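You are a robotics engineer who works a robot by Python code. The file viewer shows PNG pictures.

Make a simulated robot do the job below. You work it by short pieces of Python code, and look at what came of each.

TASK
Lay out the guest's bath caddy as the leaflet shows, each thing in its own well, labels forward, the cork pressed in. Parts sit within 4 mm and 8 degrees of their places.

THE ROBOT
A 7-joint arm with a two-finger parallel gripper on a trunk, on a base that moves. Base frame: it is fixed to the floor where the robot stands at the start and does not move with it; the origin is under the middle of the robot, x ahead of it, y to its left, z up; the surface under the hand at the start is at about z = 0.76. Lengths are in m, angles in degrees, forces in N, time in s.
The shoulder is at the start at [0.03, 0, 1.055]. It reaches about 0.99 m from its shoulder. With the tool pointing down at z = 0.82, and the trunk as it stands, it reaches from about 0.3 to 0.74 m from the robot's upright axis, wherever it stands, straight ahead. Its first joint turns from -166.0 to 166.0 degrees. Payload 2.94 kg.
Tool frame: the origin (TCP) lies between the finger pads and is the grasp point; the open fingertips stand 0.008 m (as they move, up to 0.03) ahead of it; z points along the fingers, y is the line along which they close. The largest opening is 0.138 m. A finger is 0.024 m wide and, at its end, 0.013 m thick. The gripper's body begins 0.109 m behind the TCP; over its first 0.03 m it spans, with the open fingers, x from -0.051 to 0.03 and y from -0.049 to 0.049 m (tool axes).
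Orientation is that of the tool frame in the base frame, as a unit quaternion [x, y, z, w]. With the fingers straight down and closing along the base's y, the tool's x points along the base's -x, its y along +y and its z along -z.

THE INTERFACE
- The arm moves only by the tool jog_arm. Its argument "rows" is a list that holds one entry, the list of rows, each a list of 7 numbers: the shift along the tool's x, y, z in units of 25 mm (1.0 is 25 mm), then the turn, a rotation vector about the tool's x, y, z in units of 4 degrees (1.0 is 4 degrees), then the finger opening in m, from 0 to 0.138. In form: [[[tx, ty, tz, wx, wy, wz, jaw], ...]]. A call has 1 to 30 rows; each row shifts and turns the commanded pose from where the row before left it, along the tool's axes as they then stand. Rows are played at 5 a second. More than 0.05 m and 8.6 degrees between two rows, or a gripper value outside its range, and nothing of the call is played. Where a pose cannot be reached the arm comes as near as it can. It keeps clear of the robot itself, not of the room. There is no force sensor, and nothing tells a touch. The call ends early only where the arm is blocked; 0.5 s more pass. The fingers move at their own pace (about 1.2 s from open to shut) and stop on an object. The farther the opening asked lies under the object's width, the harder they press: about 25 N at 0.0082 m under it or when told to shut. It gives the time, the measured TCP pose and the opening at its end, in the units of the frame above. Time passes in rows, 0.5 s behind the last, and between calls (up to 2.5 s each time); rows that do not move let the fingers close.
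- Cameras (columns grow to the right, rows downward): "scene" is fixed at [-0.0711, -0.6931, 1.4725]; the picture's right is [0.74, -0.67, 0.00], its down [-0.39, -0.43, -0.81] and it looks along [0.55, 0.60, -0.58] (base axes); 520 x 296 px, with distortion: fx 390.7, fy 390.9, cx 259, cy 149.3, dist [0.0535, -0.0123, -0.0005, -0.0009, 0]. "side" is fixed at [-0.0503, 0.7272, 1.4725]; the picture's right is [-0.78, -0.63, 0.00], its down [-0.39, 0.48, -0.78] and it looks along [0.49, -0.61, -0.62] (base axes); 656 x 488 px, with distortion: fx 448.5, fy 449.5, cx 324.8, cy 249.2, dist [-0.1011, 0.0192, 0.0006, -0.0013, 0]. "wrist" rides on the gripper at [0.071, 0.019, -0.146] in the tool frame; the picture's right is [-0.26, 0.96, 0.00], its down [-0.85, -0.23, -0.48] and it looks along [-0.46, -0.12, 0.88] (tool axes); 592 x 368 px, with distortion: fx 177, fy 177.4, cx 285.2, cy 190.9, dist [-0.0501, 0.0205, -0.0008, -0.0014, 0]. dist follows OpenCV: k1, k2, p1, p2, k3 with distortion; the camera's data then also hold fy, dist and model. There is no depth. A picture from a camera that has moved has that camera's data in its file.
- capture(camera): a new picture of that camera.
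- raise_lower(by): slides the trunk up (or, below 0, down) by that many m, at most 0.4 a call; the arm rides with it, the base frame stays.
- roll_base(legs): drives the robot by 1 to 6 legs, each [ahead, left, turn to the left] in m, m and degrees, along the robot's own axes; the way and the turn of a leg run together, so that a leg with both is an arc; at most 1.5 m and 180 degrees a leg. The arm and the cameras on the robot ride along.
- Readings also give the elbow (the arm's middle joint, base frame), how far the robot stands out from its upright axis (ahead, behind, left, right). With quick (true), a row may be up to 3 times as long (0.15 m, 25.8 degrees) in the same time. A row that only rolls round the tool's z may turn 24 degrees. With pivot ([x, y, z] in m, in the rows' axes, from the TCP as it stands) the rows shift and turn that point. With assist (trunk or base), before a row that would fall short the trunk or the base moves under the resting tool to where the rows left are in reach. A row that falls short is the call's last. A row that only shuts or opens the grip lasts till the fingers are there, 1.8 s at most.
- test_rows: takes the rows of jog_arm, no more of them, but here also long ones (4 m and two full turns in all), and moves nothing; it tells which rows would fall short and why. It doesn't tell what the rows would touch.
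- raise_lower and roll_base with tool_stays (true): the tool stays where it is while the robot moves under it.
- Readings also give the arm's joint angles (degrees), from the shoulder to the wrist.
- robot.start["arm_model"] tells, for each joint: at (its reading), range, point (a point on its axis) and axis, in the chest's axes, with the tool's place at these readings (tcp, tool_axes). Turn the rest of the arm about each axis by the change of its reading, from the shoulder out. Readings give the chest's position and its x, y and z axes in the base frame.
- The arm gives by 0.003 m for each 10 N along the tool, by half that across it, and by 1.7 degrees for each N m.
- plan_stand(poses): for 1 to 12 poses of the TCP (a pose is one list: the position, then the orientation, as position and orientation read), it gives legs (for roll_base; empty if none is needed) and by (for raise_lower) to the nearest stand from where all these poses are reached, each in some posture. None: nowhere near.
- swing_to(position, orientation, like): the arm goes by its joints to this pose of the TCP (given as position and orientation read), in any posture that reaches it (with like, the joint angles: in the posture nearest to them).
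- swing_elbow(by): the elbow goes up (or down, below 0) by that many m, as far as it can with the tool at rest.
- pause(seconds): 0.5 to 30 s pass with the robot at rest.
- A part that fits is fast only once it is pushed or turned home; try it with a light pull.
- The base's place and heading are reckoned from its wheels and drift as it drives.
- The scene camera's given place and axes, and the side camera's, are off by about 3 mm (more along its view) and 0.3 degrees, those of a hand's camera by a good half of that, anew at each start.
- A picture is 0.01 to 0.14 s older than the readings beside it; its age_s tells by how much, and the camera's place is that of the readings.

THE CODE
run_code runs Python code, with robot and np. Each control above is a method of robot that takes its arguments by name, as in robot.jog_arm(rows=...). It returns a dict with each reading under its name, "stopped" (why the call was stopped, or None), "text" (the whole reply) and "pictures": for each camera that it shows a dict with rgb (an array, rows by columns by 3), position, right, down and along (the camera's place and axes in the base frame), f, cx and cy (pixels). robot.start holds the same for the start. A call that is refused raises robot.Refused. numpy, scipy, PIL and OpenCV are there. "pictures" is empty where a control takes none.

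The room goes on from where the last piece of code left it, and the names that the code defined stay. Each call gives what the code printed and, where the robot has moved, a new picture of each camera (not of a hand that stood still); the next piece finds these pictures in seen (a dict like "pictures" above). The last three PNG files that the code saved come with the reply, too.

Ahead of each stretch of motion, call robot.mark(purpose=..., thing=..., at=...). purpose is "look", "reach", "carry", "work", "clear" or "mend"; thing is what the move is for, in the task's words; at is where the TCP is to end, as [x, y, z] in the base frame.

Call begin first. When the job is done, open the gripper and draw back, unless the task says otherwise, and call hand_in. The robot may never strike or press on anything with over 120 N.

Request:
begin()

```text
The code runs in /workdir/runs/start0.
clock: 0.0
position: [0.4276, -0.0583, 1.0909]
orientation: [0.0, 1.0, -0.001, 0.0]
opening: 0.1379
joint angles: [7.1, 3.3, -1.5, 100.4, 0.1, 76.4, -8.6]
elbow: [0.0848, -0.0077, 1.4125]
trunk travel left (down, up): [-0.275, 0.179]
robot x, y, heading: [0.0021, -0.0041, -0.0]
stands out: [0.479, 0.283, 0.283, 0.283]
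chest position: [0.001, 0.0, 1.0551]
chest axes: [[1.0, 0.0, 0.0], [0.0, 1.0, 0.0], [0.0, 0.0, 1.0]]
at 0 s; pictures: scene, wrist, side
```

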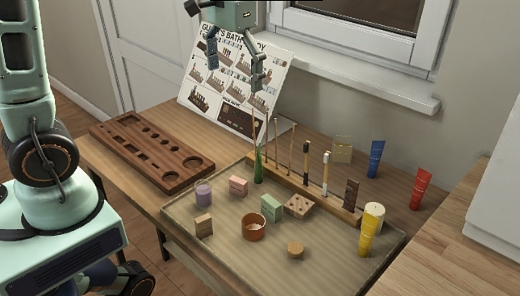

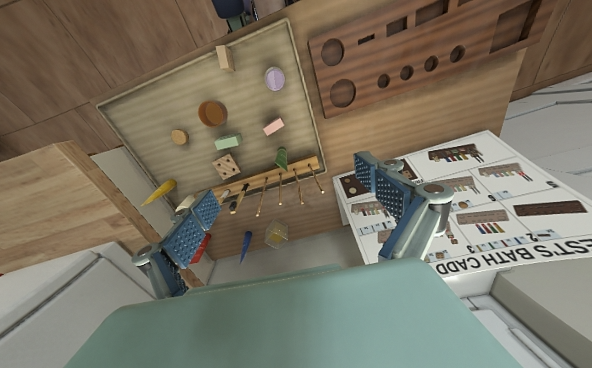

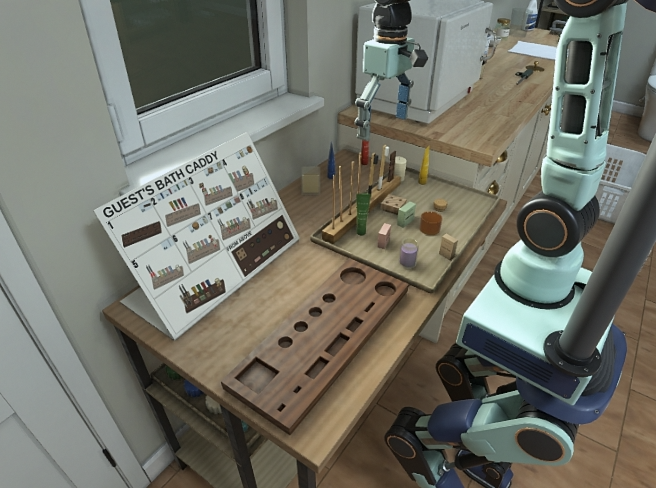

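```python
import cv2, json
from PIL import Image
S=robot.start
print(S.keys())
print(S['text'])
print(S['arm_model'])
for k,p in S['pictures'].items():
    print(k,{a:(b if a!='rgb' else b.shape) for a,b in p.items()})
def crop(p,box,s,name):
    im=Image.fromarray(p['rgb'] if isinstance(p,dict) else p).crop(box)
    im=im.resize((int(im.width*s),int(im.height*s)),Image.LANCZOS); im.save(name)
P0=S['pictures']
crop(P0['side'],(85,125,310,345),5,'a.png')
crop(P0['scene'],(160,10,310,150),7,'b.png')
crop(P0['wrist'],(330,120,592,300),5,'c.png')
```

```text
dict_keys(['stopped', 'text', 'clock', 'position', 'orientation', 'opening', 'joint angles', 'elbow', 'trunk travel left (down, up)', 'robot x, y, heading', 'stands out', 'chest position', 'chest axes', 'pictures', 'arm_model'])
clock: 0.0
position: [0.4276, -0.0583, 1.0909]
orientation: [0.0, 1.0, -0.001, 0.0]
opening: 0.1379
joint angles: [7.1, 3.3, -1.5, 100.4, 0.1, 76.4, -8.6]
elbow: [0.0848, -0.0077, 1.4125]
trunk travel left (down, up): [-0.275, 0.179]
robot x, y, heading: [0.0021, -0.0041, -0.0]
stands out: [0.479, 0.283, 0.283, 0.283]
chest position: [0.001, 0.0, 1.0551]
chest axes: [[1.0, 0.0, 0.0], [0.0, 1.0, 0.0], [0.0, 0.0, 1.0]]
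{'at': [7.06, 3.26, -1.48, 100.39, 0.09, 76.35, -8.55], 'range': [[-164.0, 164.0], [-84.0, 118.0], [-147.0, 147.0], [2.0, 147.0], [-164.0, 164.0], [-115.0, 115.0], [-172.0, 172.0]], 'point': [[0.03, 0.0, -0.14], [0.03, 0.0, 0.0], [0.0361, -0.0008, 0.1078], [0.0841, -0.0076, 0.3575], [0.1997, -0.0249, 0.3643], [0.4284, -0.0593, 0.3081], [0.4284, -0.0593, 0.2381]], 'axis': [[0.0, 0.0, -1.0], [0.1229, 0.9924, 0.0], [0.0564, -0.007, 0.9984], [0.1484, 0.9889, -0.0015], [0.9609, -0.1446, -0.236], [0.1488, 0.9889, 0.0], [-0.0001, 0.0, -1.0]], 'slides': [False, False, False, False, False, False, False], 'tcp': [0.4284, -0.0593, 0.0361], 'tool_axes': [[-1.0, 0.0001, 0.0001], [0.0001, 1.0, 0.0], [-0.0001, 0.0, -1.0]]}
scene {'position': array([-0.0711, -0.6931,  1.4725]), 'right': array([ 0.7387, -0.674 ,  0.    ]), 'down': array([-0.391 , -0.4286, -0.8145]), 'along': array([ 0.549 ,  0.6017, -0.5801]), 'f': 390.7, 'cx': 259.0, 'cy': 149.3, 'fy': 390.9, 'dist': array([ 0.0535, -0.0123, -0.0005, -0.0009,  0.    ]), 'model': 'radial', 'age_s': 0.031, 'rgb': (296, 520, 3)}
wrist {'position': array([ 0.3575, -0.0399,  1.2379]), 'right': array([2.624e-01, 9.649e-01, 8.000e-04]), 'down': array([ 0.8488, -0.2311,  0.4755]), 'along': array([ 0.4591, -0.1241, -0.8796]), 'f': 177.0, 'cx': 285.2, 'cy': 190.9, 'fy': 177.4, 'dist': array([-0.0501,  0.0205, -0.0008, -0.0014,  0.    ]), 'model': 'radial', 'age_s': 0.016, 'rgb': (368, 592, 3)}
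side {'position': array([-0.0503,  0.7272,  1.4725]), 'right': array([-0.7753, -0.6315,  0.    ]), 'down': array([-0.3929,  0.4824, -0.7829]), 'along': array([ 0.4944, -0.607 , -0.6221]), 'f': 448.5, 'cx': 324.8, 'cy': 249.2, 'fy': 449.5, 'dist': array([-0.1011,  0.0192,  0.0006, -0.0013,  0.    ]), 'model': 'radial', 'age_s': 0.045, 'rgb': (488, 656, 3)}
at 0 s; pictures: a.png, b.png, c.png
```

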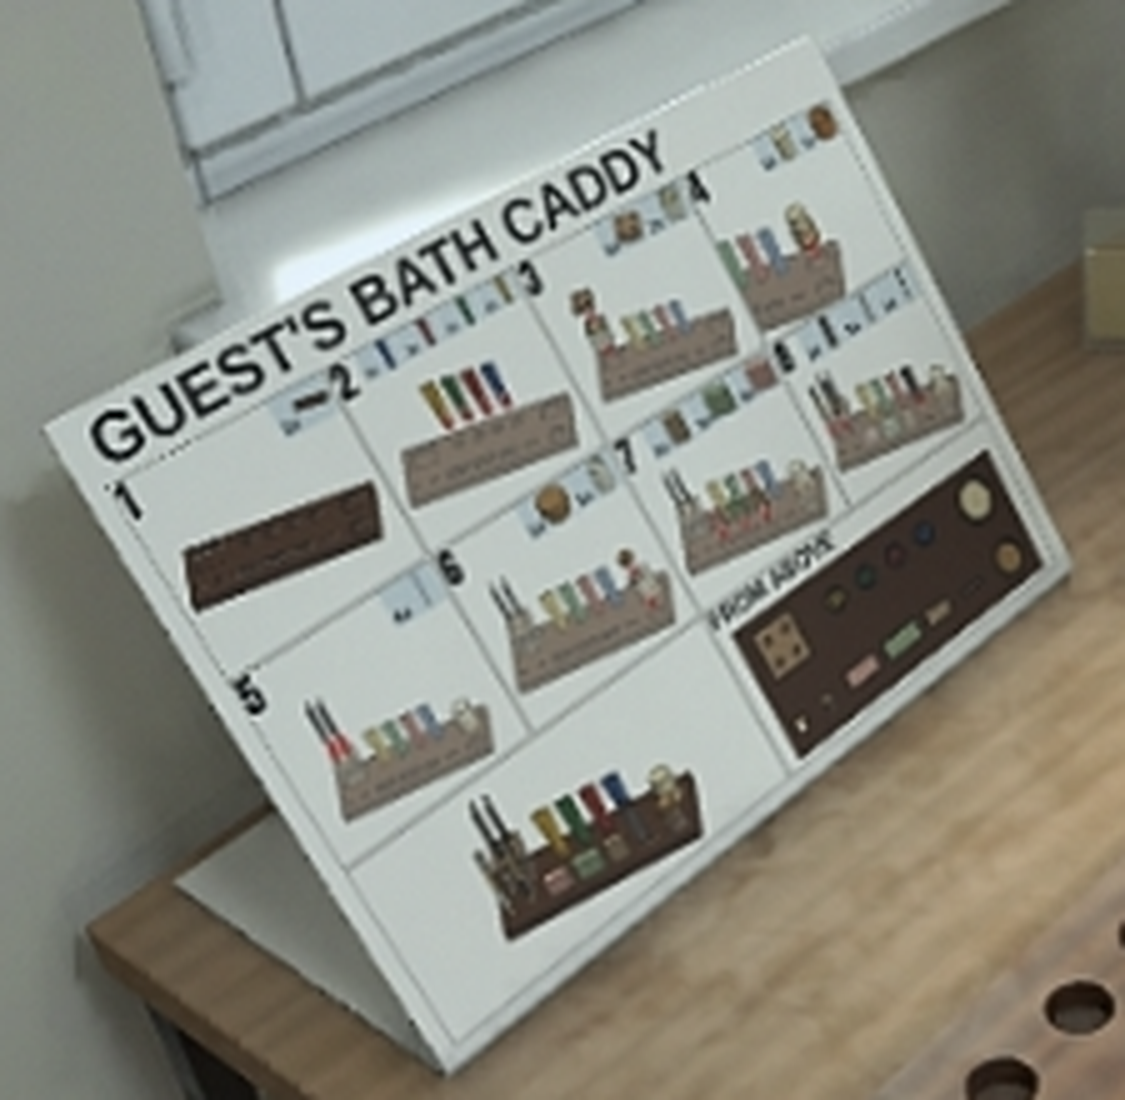

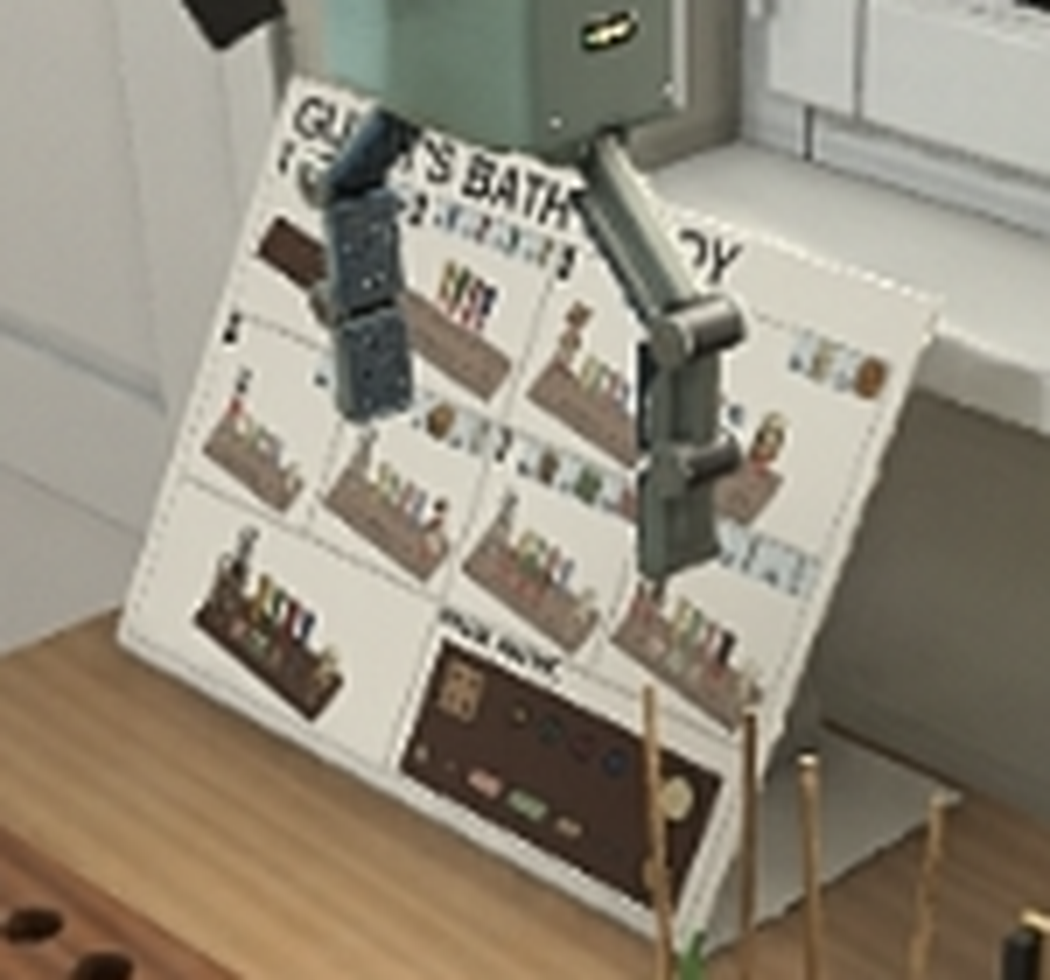

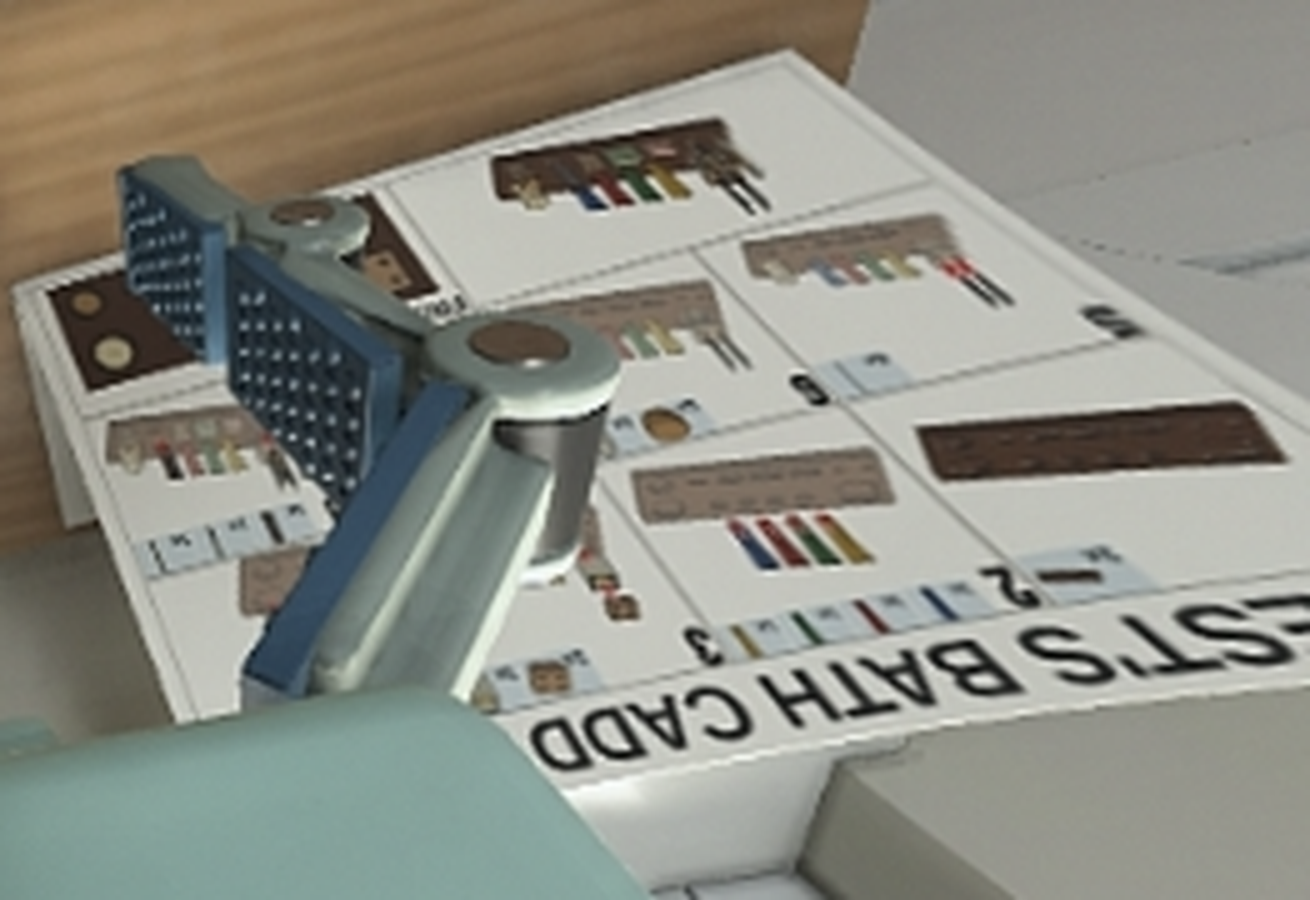

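```python
crop(P0['side'],(290,125,510,300),6,'a.png')
crop(P0['scene'],(150,95,450,296),5,'b.png')
crop(P0['wrist'],(90,10,350,280),5,'c.png')
```

```text
at 0 s; pictures: a.png, b.png, c.png
```

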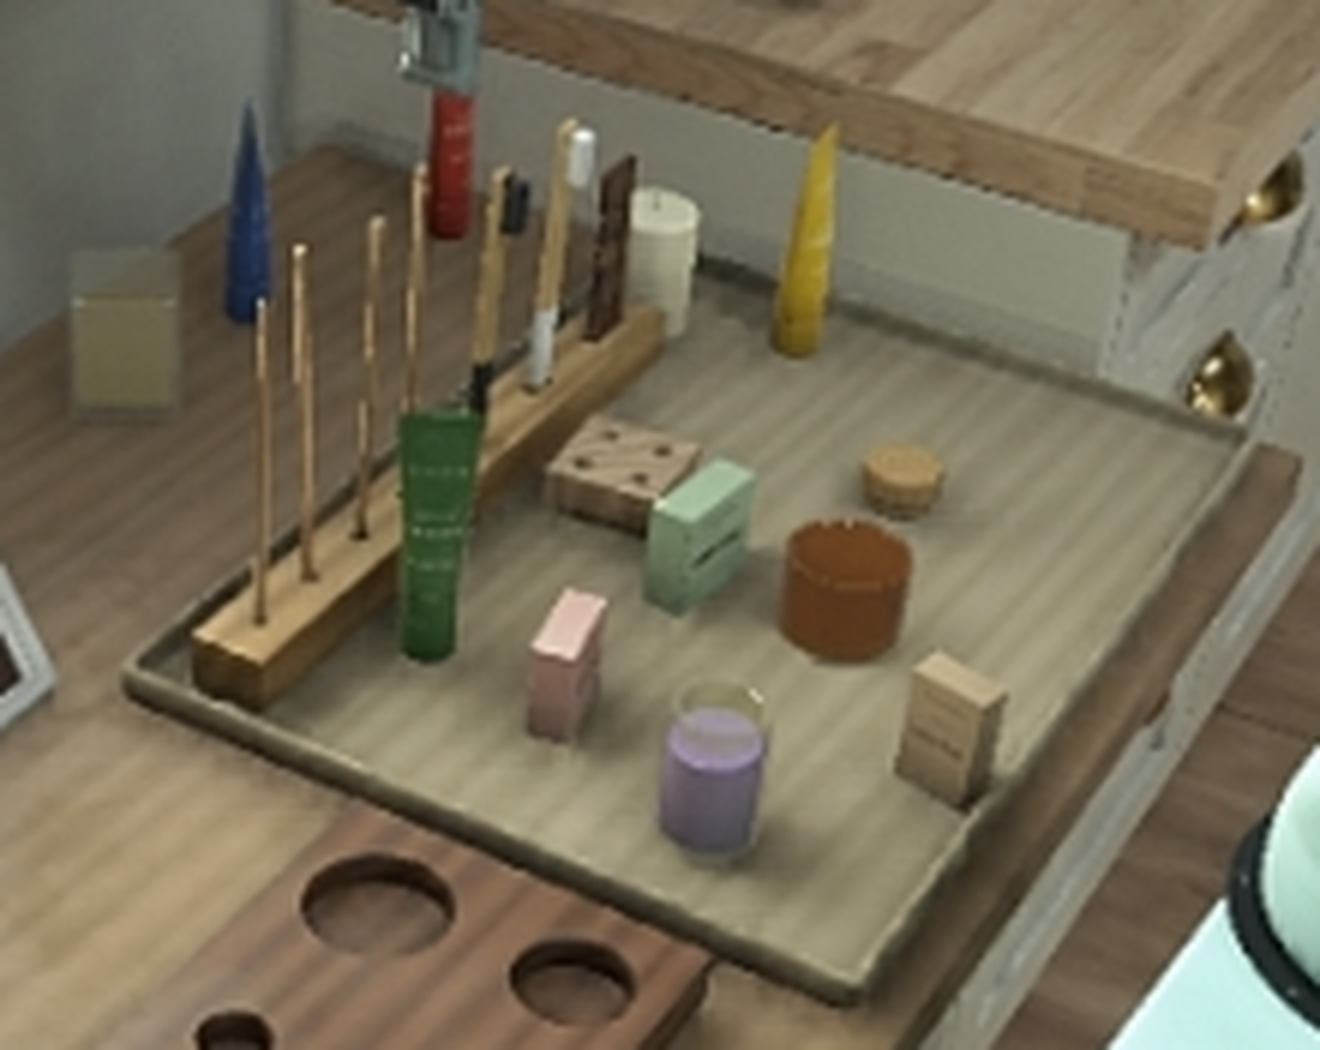

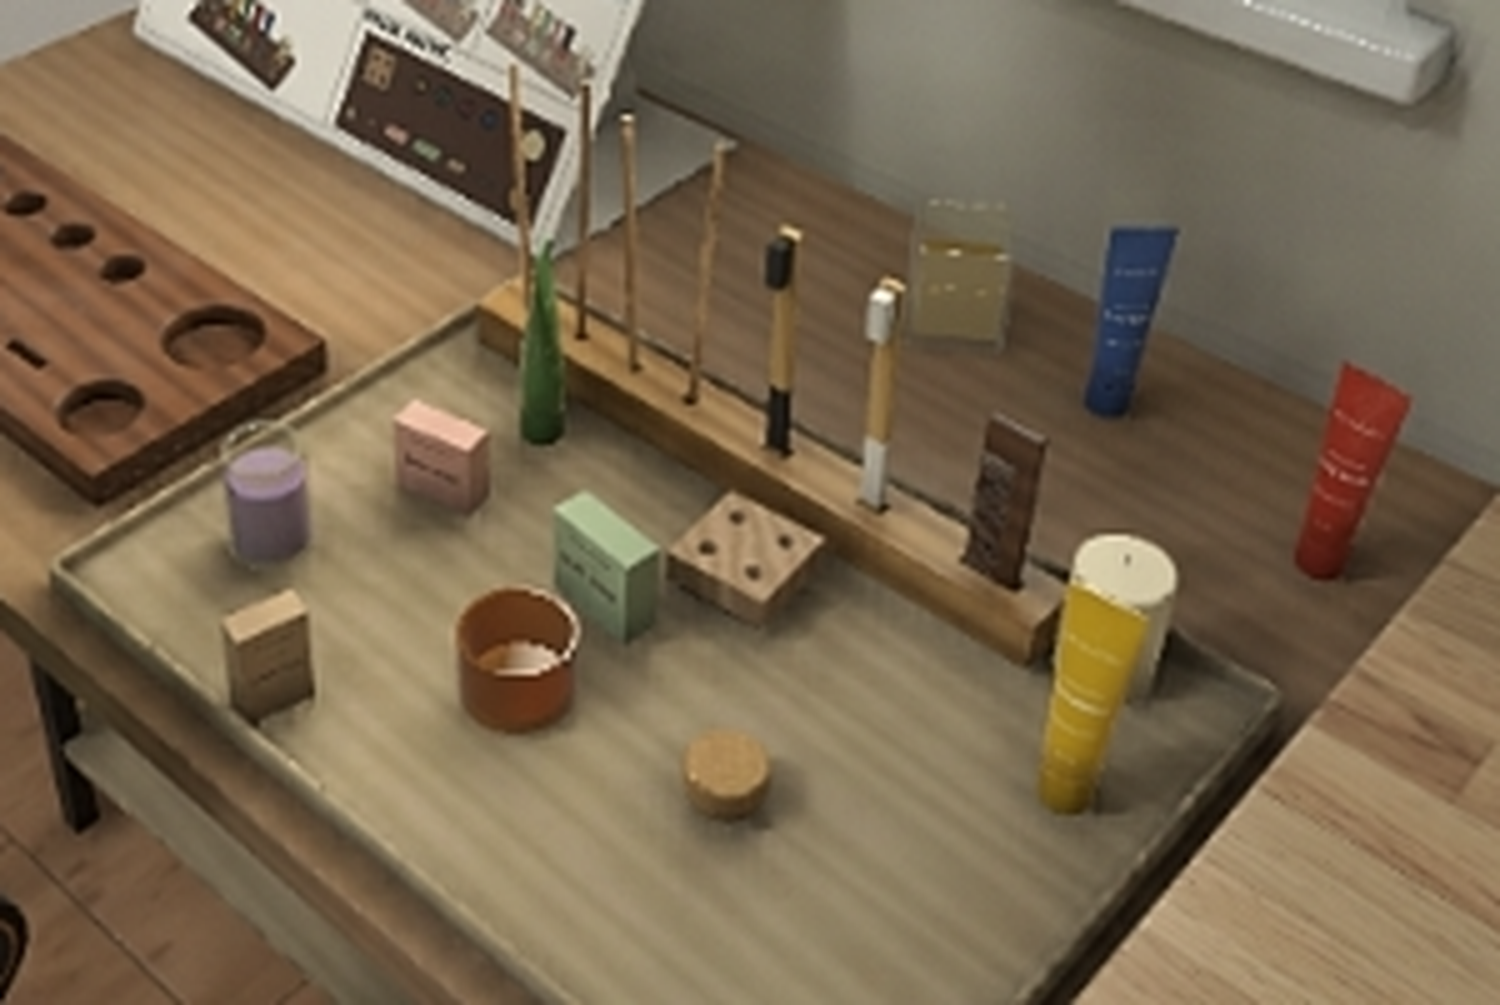

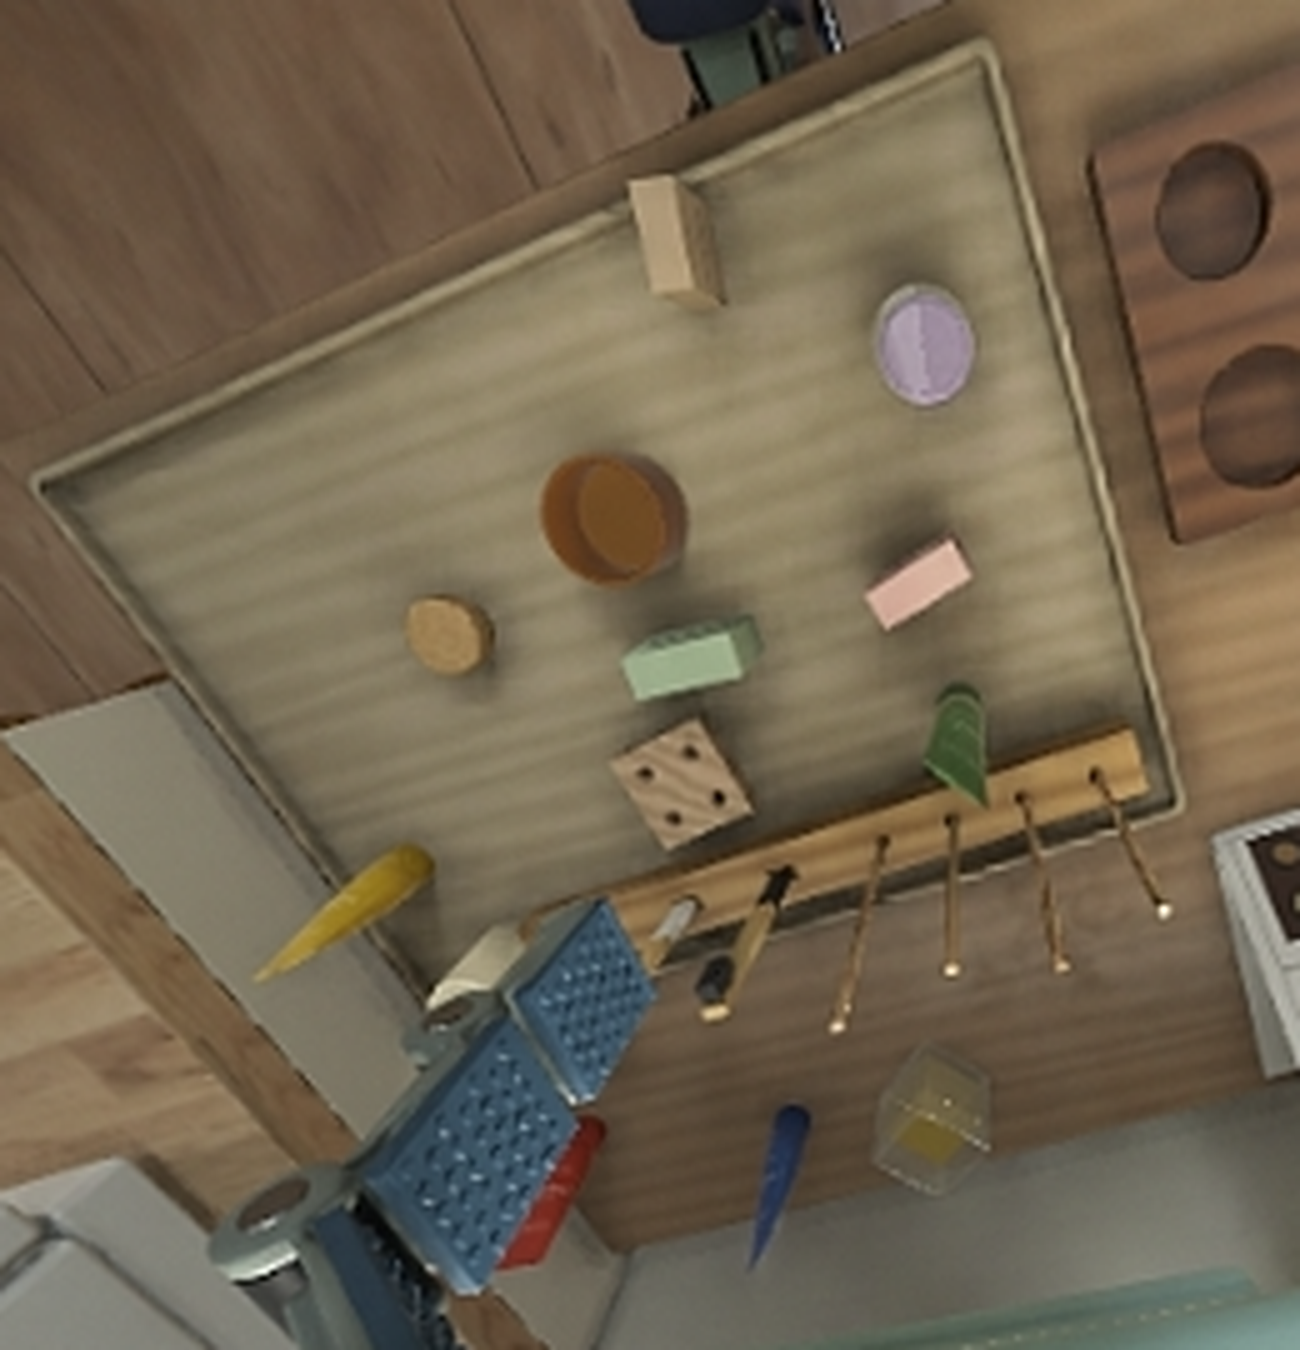

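```python
from scipy.spatial.transform import Rotation as Rot
from scipy.optimize import least_squares
def K(p): return np.array([[p['f'],0,p['cx']],[0,p['fy'],p['cy']],[0,0,1.]])
def Rc(p):
    R=np.array([p['right'],p['down'],p['along']],float)
    u,s,v=np.linalg.svd(R); return u@v
def proj(p,X):
    X=np.asarray(X,float); sh=X.shape[:-1]
    c=(X.reshape(-1,3)-p['position'])@Rc(p).T
    x=c[:,0]/c[:,2]; y=c[:,1]/c[:,2]; k1,k2,p1,p2,k3=p['dist']
    r2=x*x+y*y; d=1+k1*r2+k2*r2*r2+k3*r2**3
    xd=x*d+2*p1*x*y+p2*(r2+2*x*x); yd=y*d+p1*(r2+2*y*y)+2*p2*x*y
    return np.stack([p['f']*xd+p['cx'],p['fy']*yd+p['cy']],-1).reshape(sh+(2,))
def ray(p,uv):
    uv=np.asarray(uv,float).reshape(-1,1,2)
    n=cv2.undistortPointsIter(uv,K(p),np.array(p['dist'],float),None,None,(cv2.TERM_CRITERIA_COUNT|cv2.TERM_CRITERIA_EPS,100,1e-9)).reshape(-1,2)
    d=np.c_[n,np.ones(len(n))]@Rc(p); d/=np.linalg.norm(d,axis=1)[:,None]
    return d[0] if len(d)==1 else d
def onz(p,uv,z):
    d=np.atleast_2d(ray(p,uv)); t=(z-p['position'][2])/d[:,2]
    X=p['position']+d*t[:,None]; return X[0] if len(X)==1 else X
def tri(*obs):
    A=np.zeros((3,3)); b=np.zeros(3)
    for p,uv in obs:
        d=ray(p,uv); M=np.eye(3)-np.outer(d,d); A+=M; b+=M@p['position']
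    X=np.linalg.solve(A,b)
    return X,[np.round(proj(p,X)-uv,1) for p,uv in obs]
def avg(cam,n=8):
    ps=[robot.capture(camera=cam)['pictures'][cam] for i in range(n)]
    q=dict(ps[-1]); q['rgb']=np.mean([p['rgb'].astype(float) for p in ps],0).round().astype(np.uint8); return q
A0={c:avg(c,12) for c in ['scene','side','wrist']}
print(robot.capture(camera='side')['text'])
def rect(p,O,U,V,w,h):
    a,b=np.meshgrid((np.arange(w)+.5)/w,(np.arange(h)+.5)/h)
    X=O+a[...,None]*U+b[...,None]*V
    uv=proj(p,X).astype(np.float32)
    return cv2.remap(p['rgb'],uv[...,0],uv[...,1],cv2.INTER_CUBIC)
def cz(box,s,pt): return (box[0]+(pt[0]+.5)/s-.5, box[1]+(pt[1]+.5)/s-.5)
sd=[cz((85,125),5,q) for q in [(45,428),(808,33),(1070,572),(447,1072)]]
sc=[cz((160,10),7,q) for q in [(295,75),(942,298),(700,955),(118,640)]]
L=[]
for a,b in zip(sd,sc):
    X,e=tri((A0['side'],a),(A0['scene'],b)); print(X.round(4),e); L.append(X)
L=np.array(L)
Image.fromarray(rect(A0['side'],L[0],L[1]-L[0],L[3]-L[0],1600,1150)).save('a.png')
Image.fromarray(rect(A0['wrist'],L[0],L[1]-L[0],L[3]-L[0],1600,1150)).save('b.png')
```

```text
taken
[0.7144 0.4712 1.0318] [array([-2. , -3.7]), array([-0.7,  2.1])]
[0.7474 0.0539 1.0303] [array([-1. , -2.5]), array([-0.8,  2.1])]
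[0.5992 0.0448 0.7678] [array([-1.5, -2.3]), array([-1.3,  1.9])]
[0.5655 0.4623 0.7728] [array([-1.5, -2.2]), array([-0.8,  1.2])]
at 0 s; pictures: a.png, b.png
```

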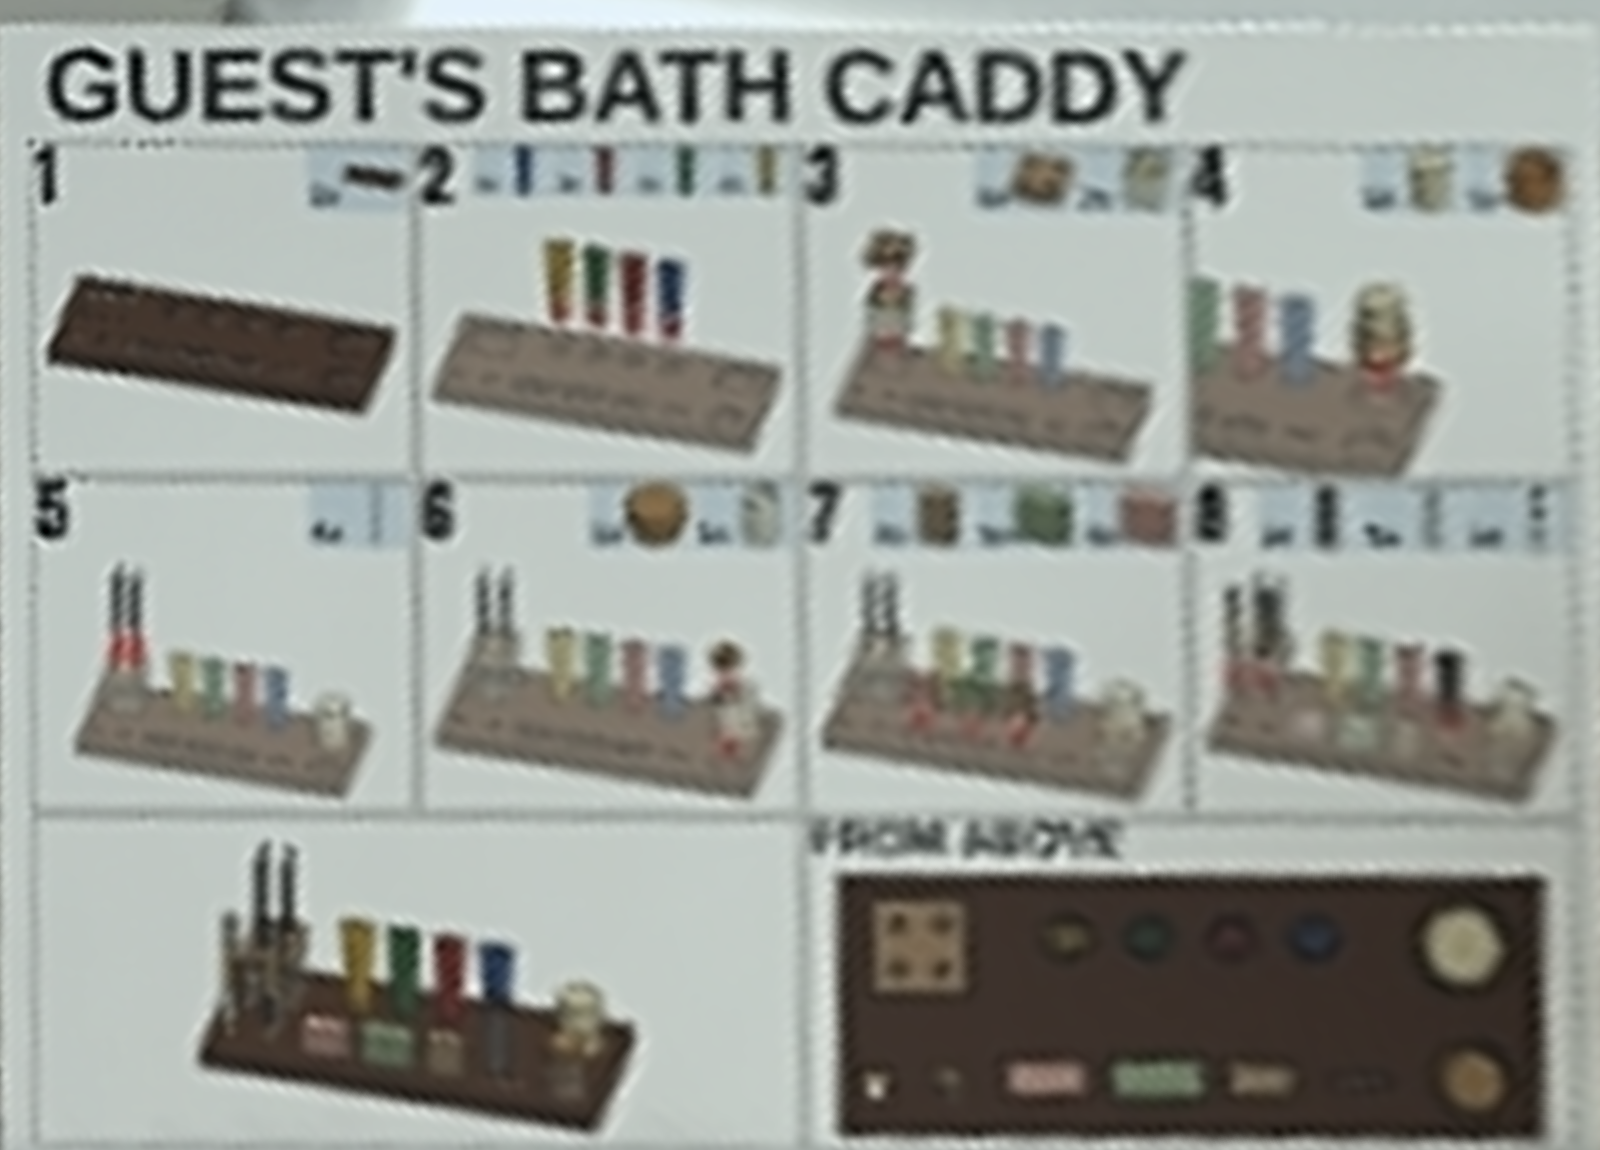

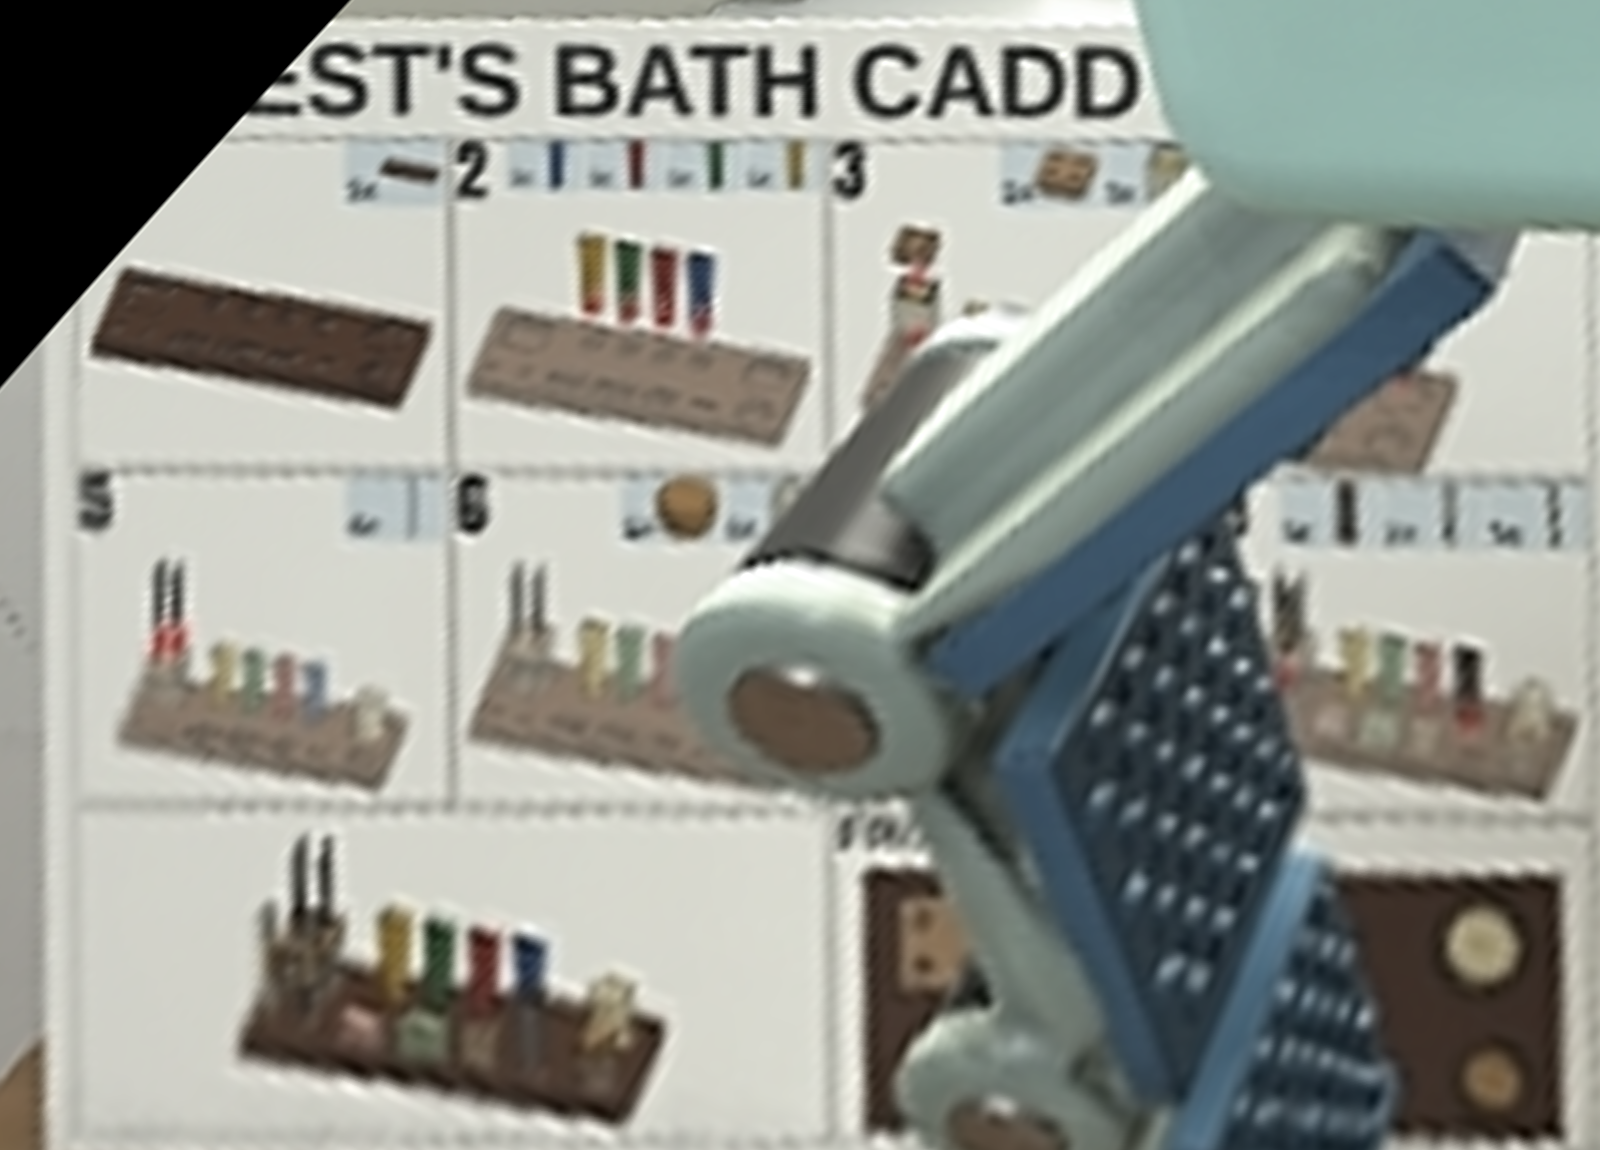

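```python
from PIL import ImageDraw
def gcrop(p,box,s,name,step=10,pts=None,lines=None,gain=1.0,gamma=1.0):
    rgb=p['rgb'] if isinstance(p,dict) else p
    if gain!=1 or gamma!=1: rgb=np.clip(255*(rgb/255.)**gamma*gain,0,255).astype(np.uint8)
    box=tuple(int(round(b)) for b in box)
    im=Image.fromarray(rgb).crop(box); im=im.resize((int(im.width*s),int(im.height*s)),Image.BICUBIC)
    d=ImageDraw.Draw(im)
    T=lambda u,v:((u-box[0]+.5)*s-.5,(v-box[1]+.5)*s-.5)
    if step:
        for u in range((box[0]//step+1)*step,box[2],step):
            x,_=T(u,0); d.line([(x,0),(x,8)],fill=(255,255,0)); d.text((x+2,8),str(u),fill=(255,255,0))
        for v in range((box[1]//step+1)*step,box[3],step):
            _,y=T(0,v); d.line([(0,y),(8,y)],fill=(255,255,0)); d.text((10,y-5),str(v),fill=(255,255,0))
    if lines is not None:
        for ln in lines:
            d.line([T(*q) for q in ln],fill=(0,255,255),width=1)
    if pts is not None:
        for q in pts:
            x,y=T(*q); d.ellipse([x-1.5,y-1.5,x+1.5,y+1.5],fill=(255,0,255))
    if name: im.save(name)
    return im
gcrop(A0['side'],(215,250,420,440),6,'a.png')
gcrop(A0['scene'],(80,100,225,205),9,'b.png')
gcrop(A0['wrist'],(300,0,570,130),6,'c.png')
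```

```text
at 0 s; pictures: a.png, b.png, c.png
```

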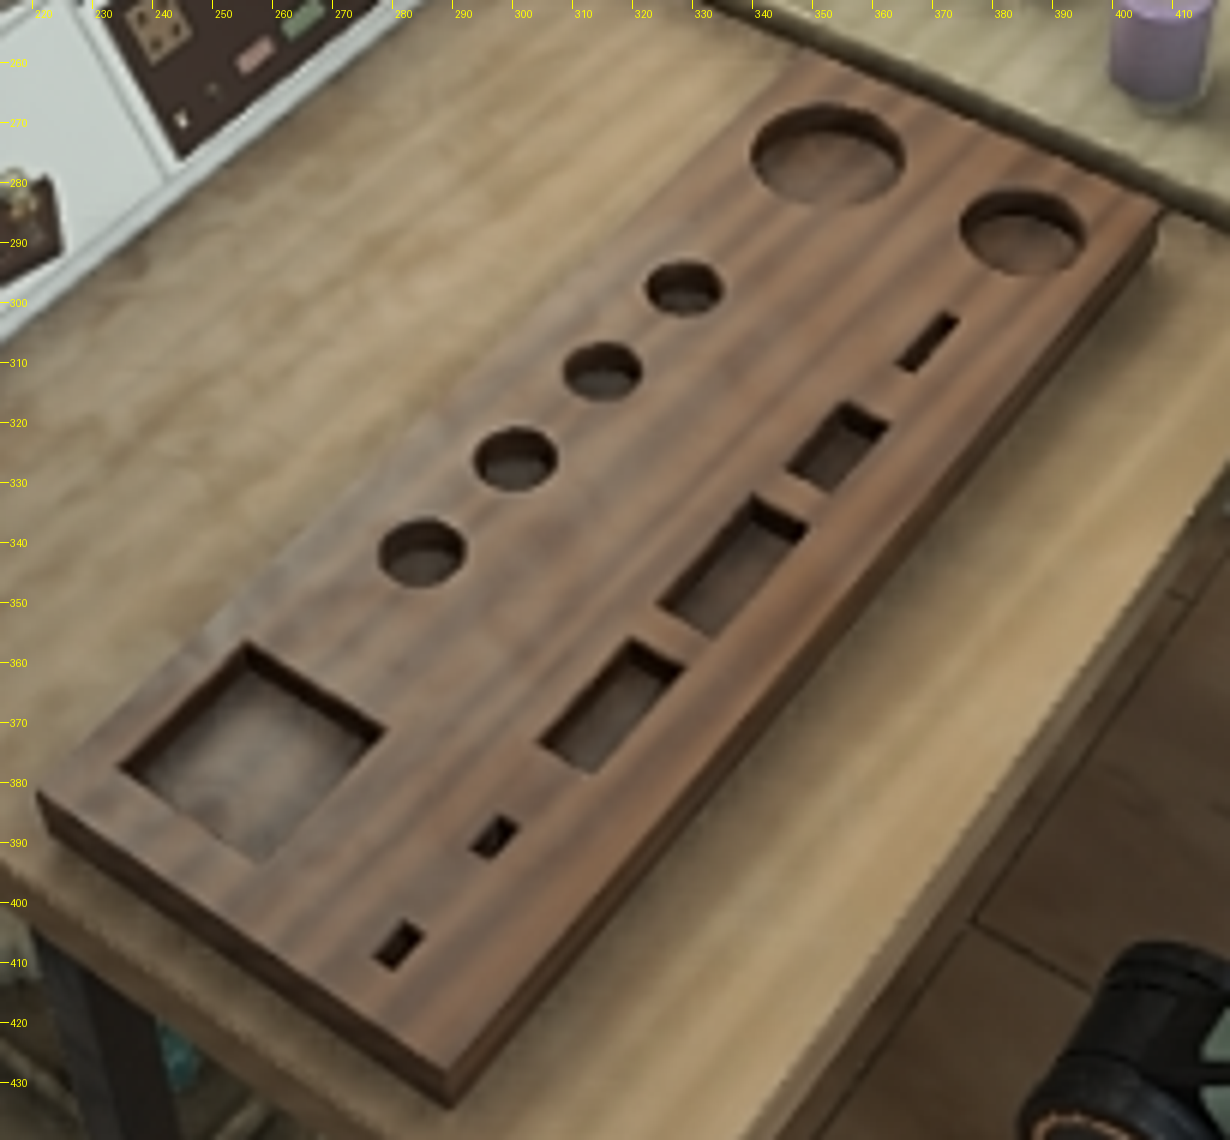

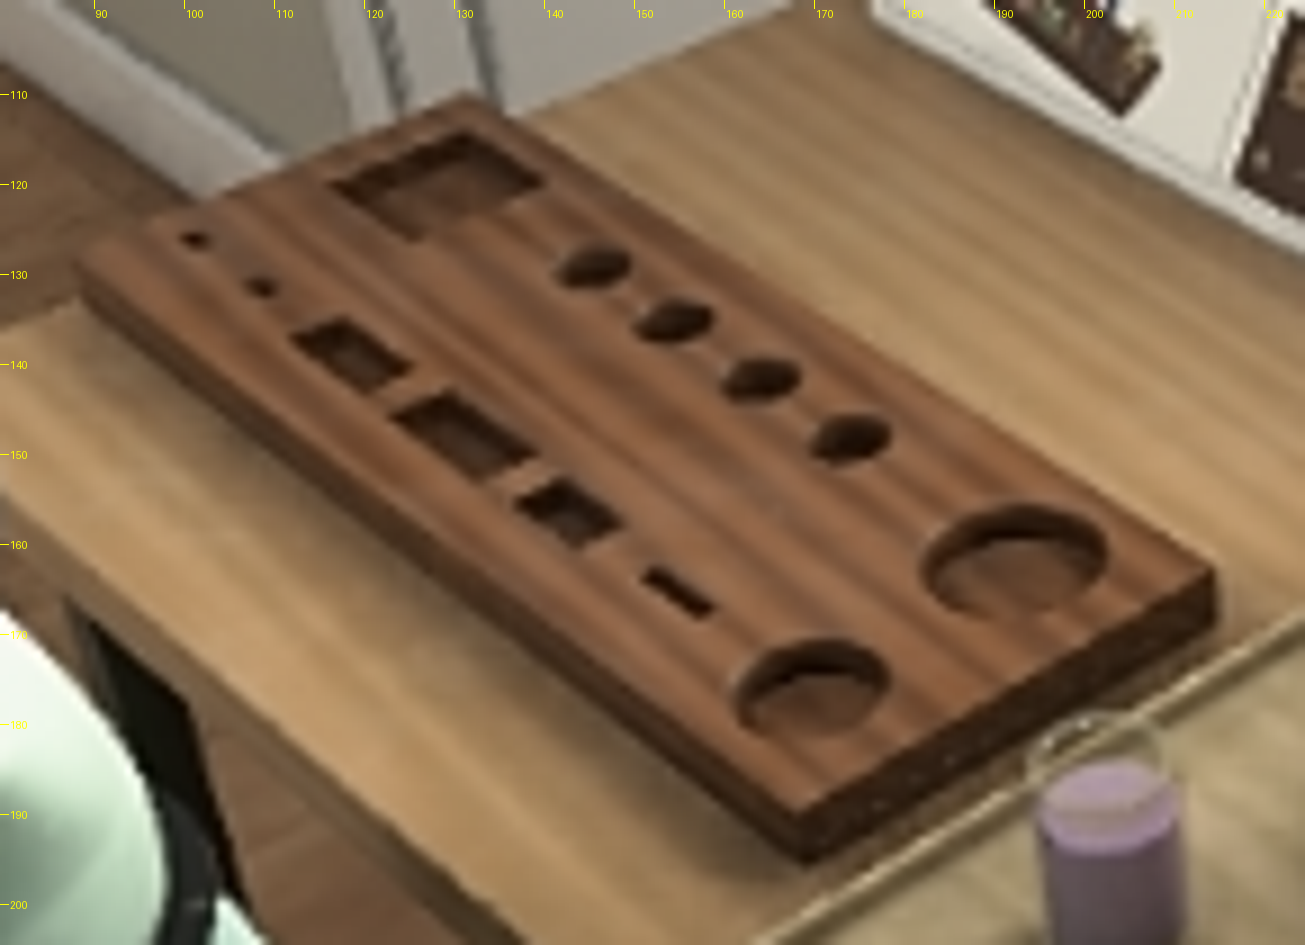

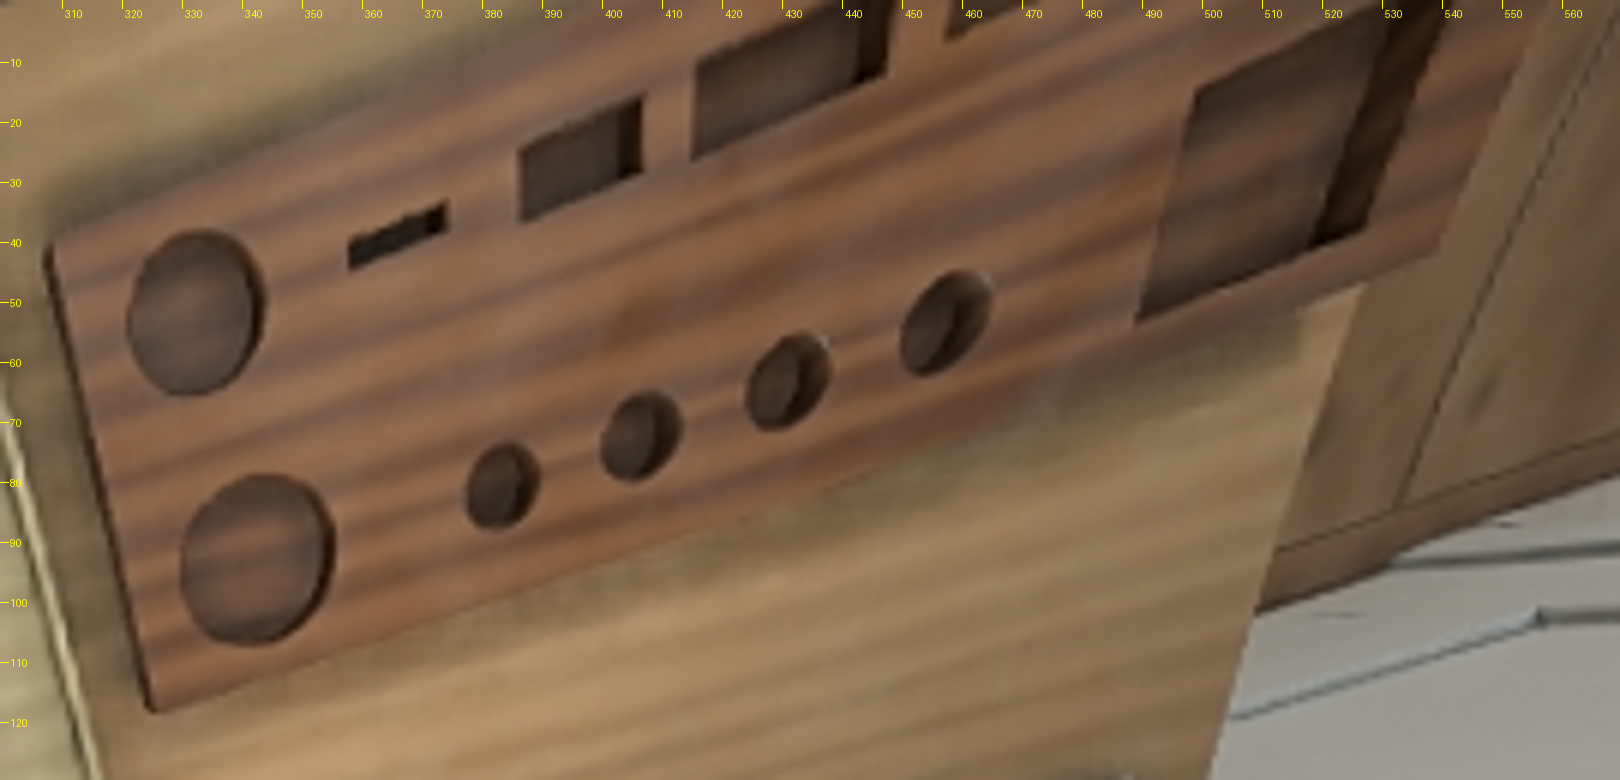

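```python
gcrop(A0['side'],(295,135,470,295),8,'a.png')
gcrop(A0['scene'],(180,100,340,265),8,'b.png')
gcrop(A0['wrist'],(135,35,335,275),6,'c.png')
```

```text
at 0 s; pictures: a.png, b.png, c.png
```

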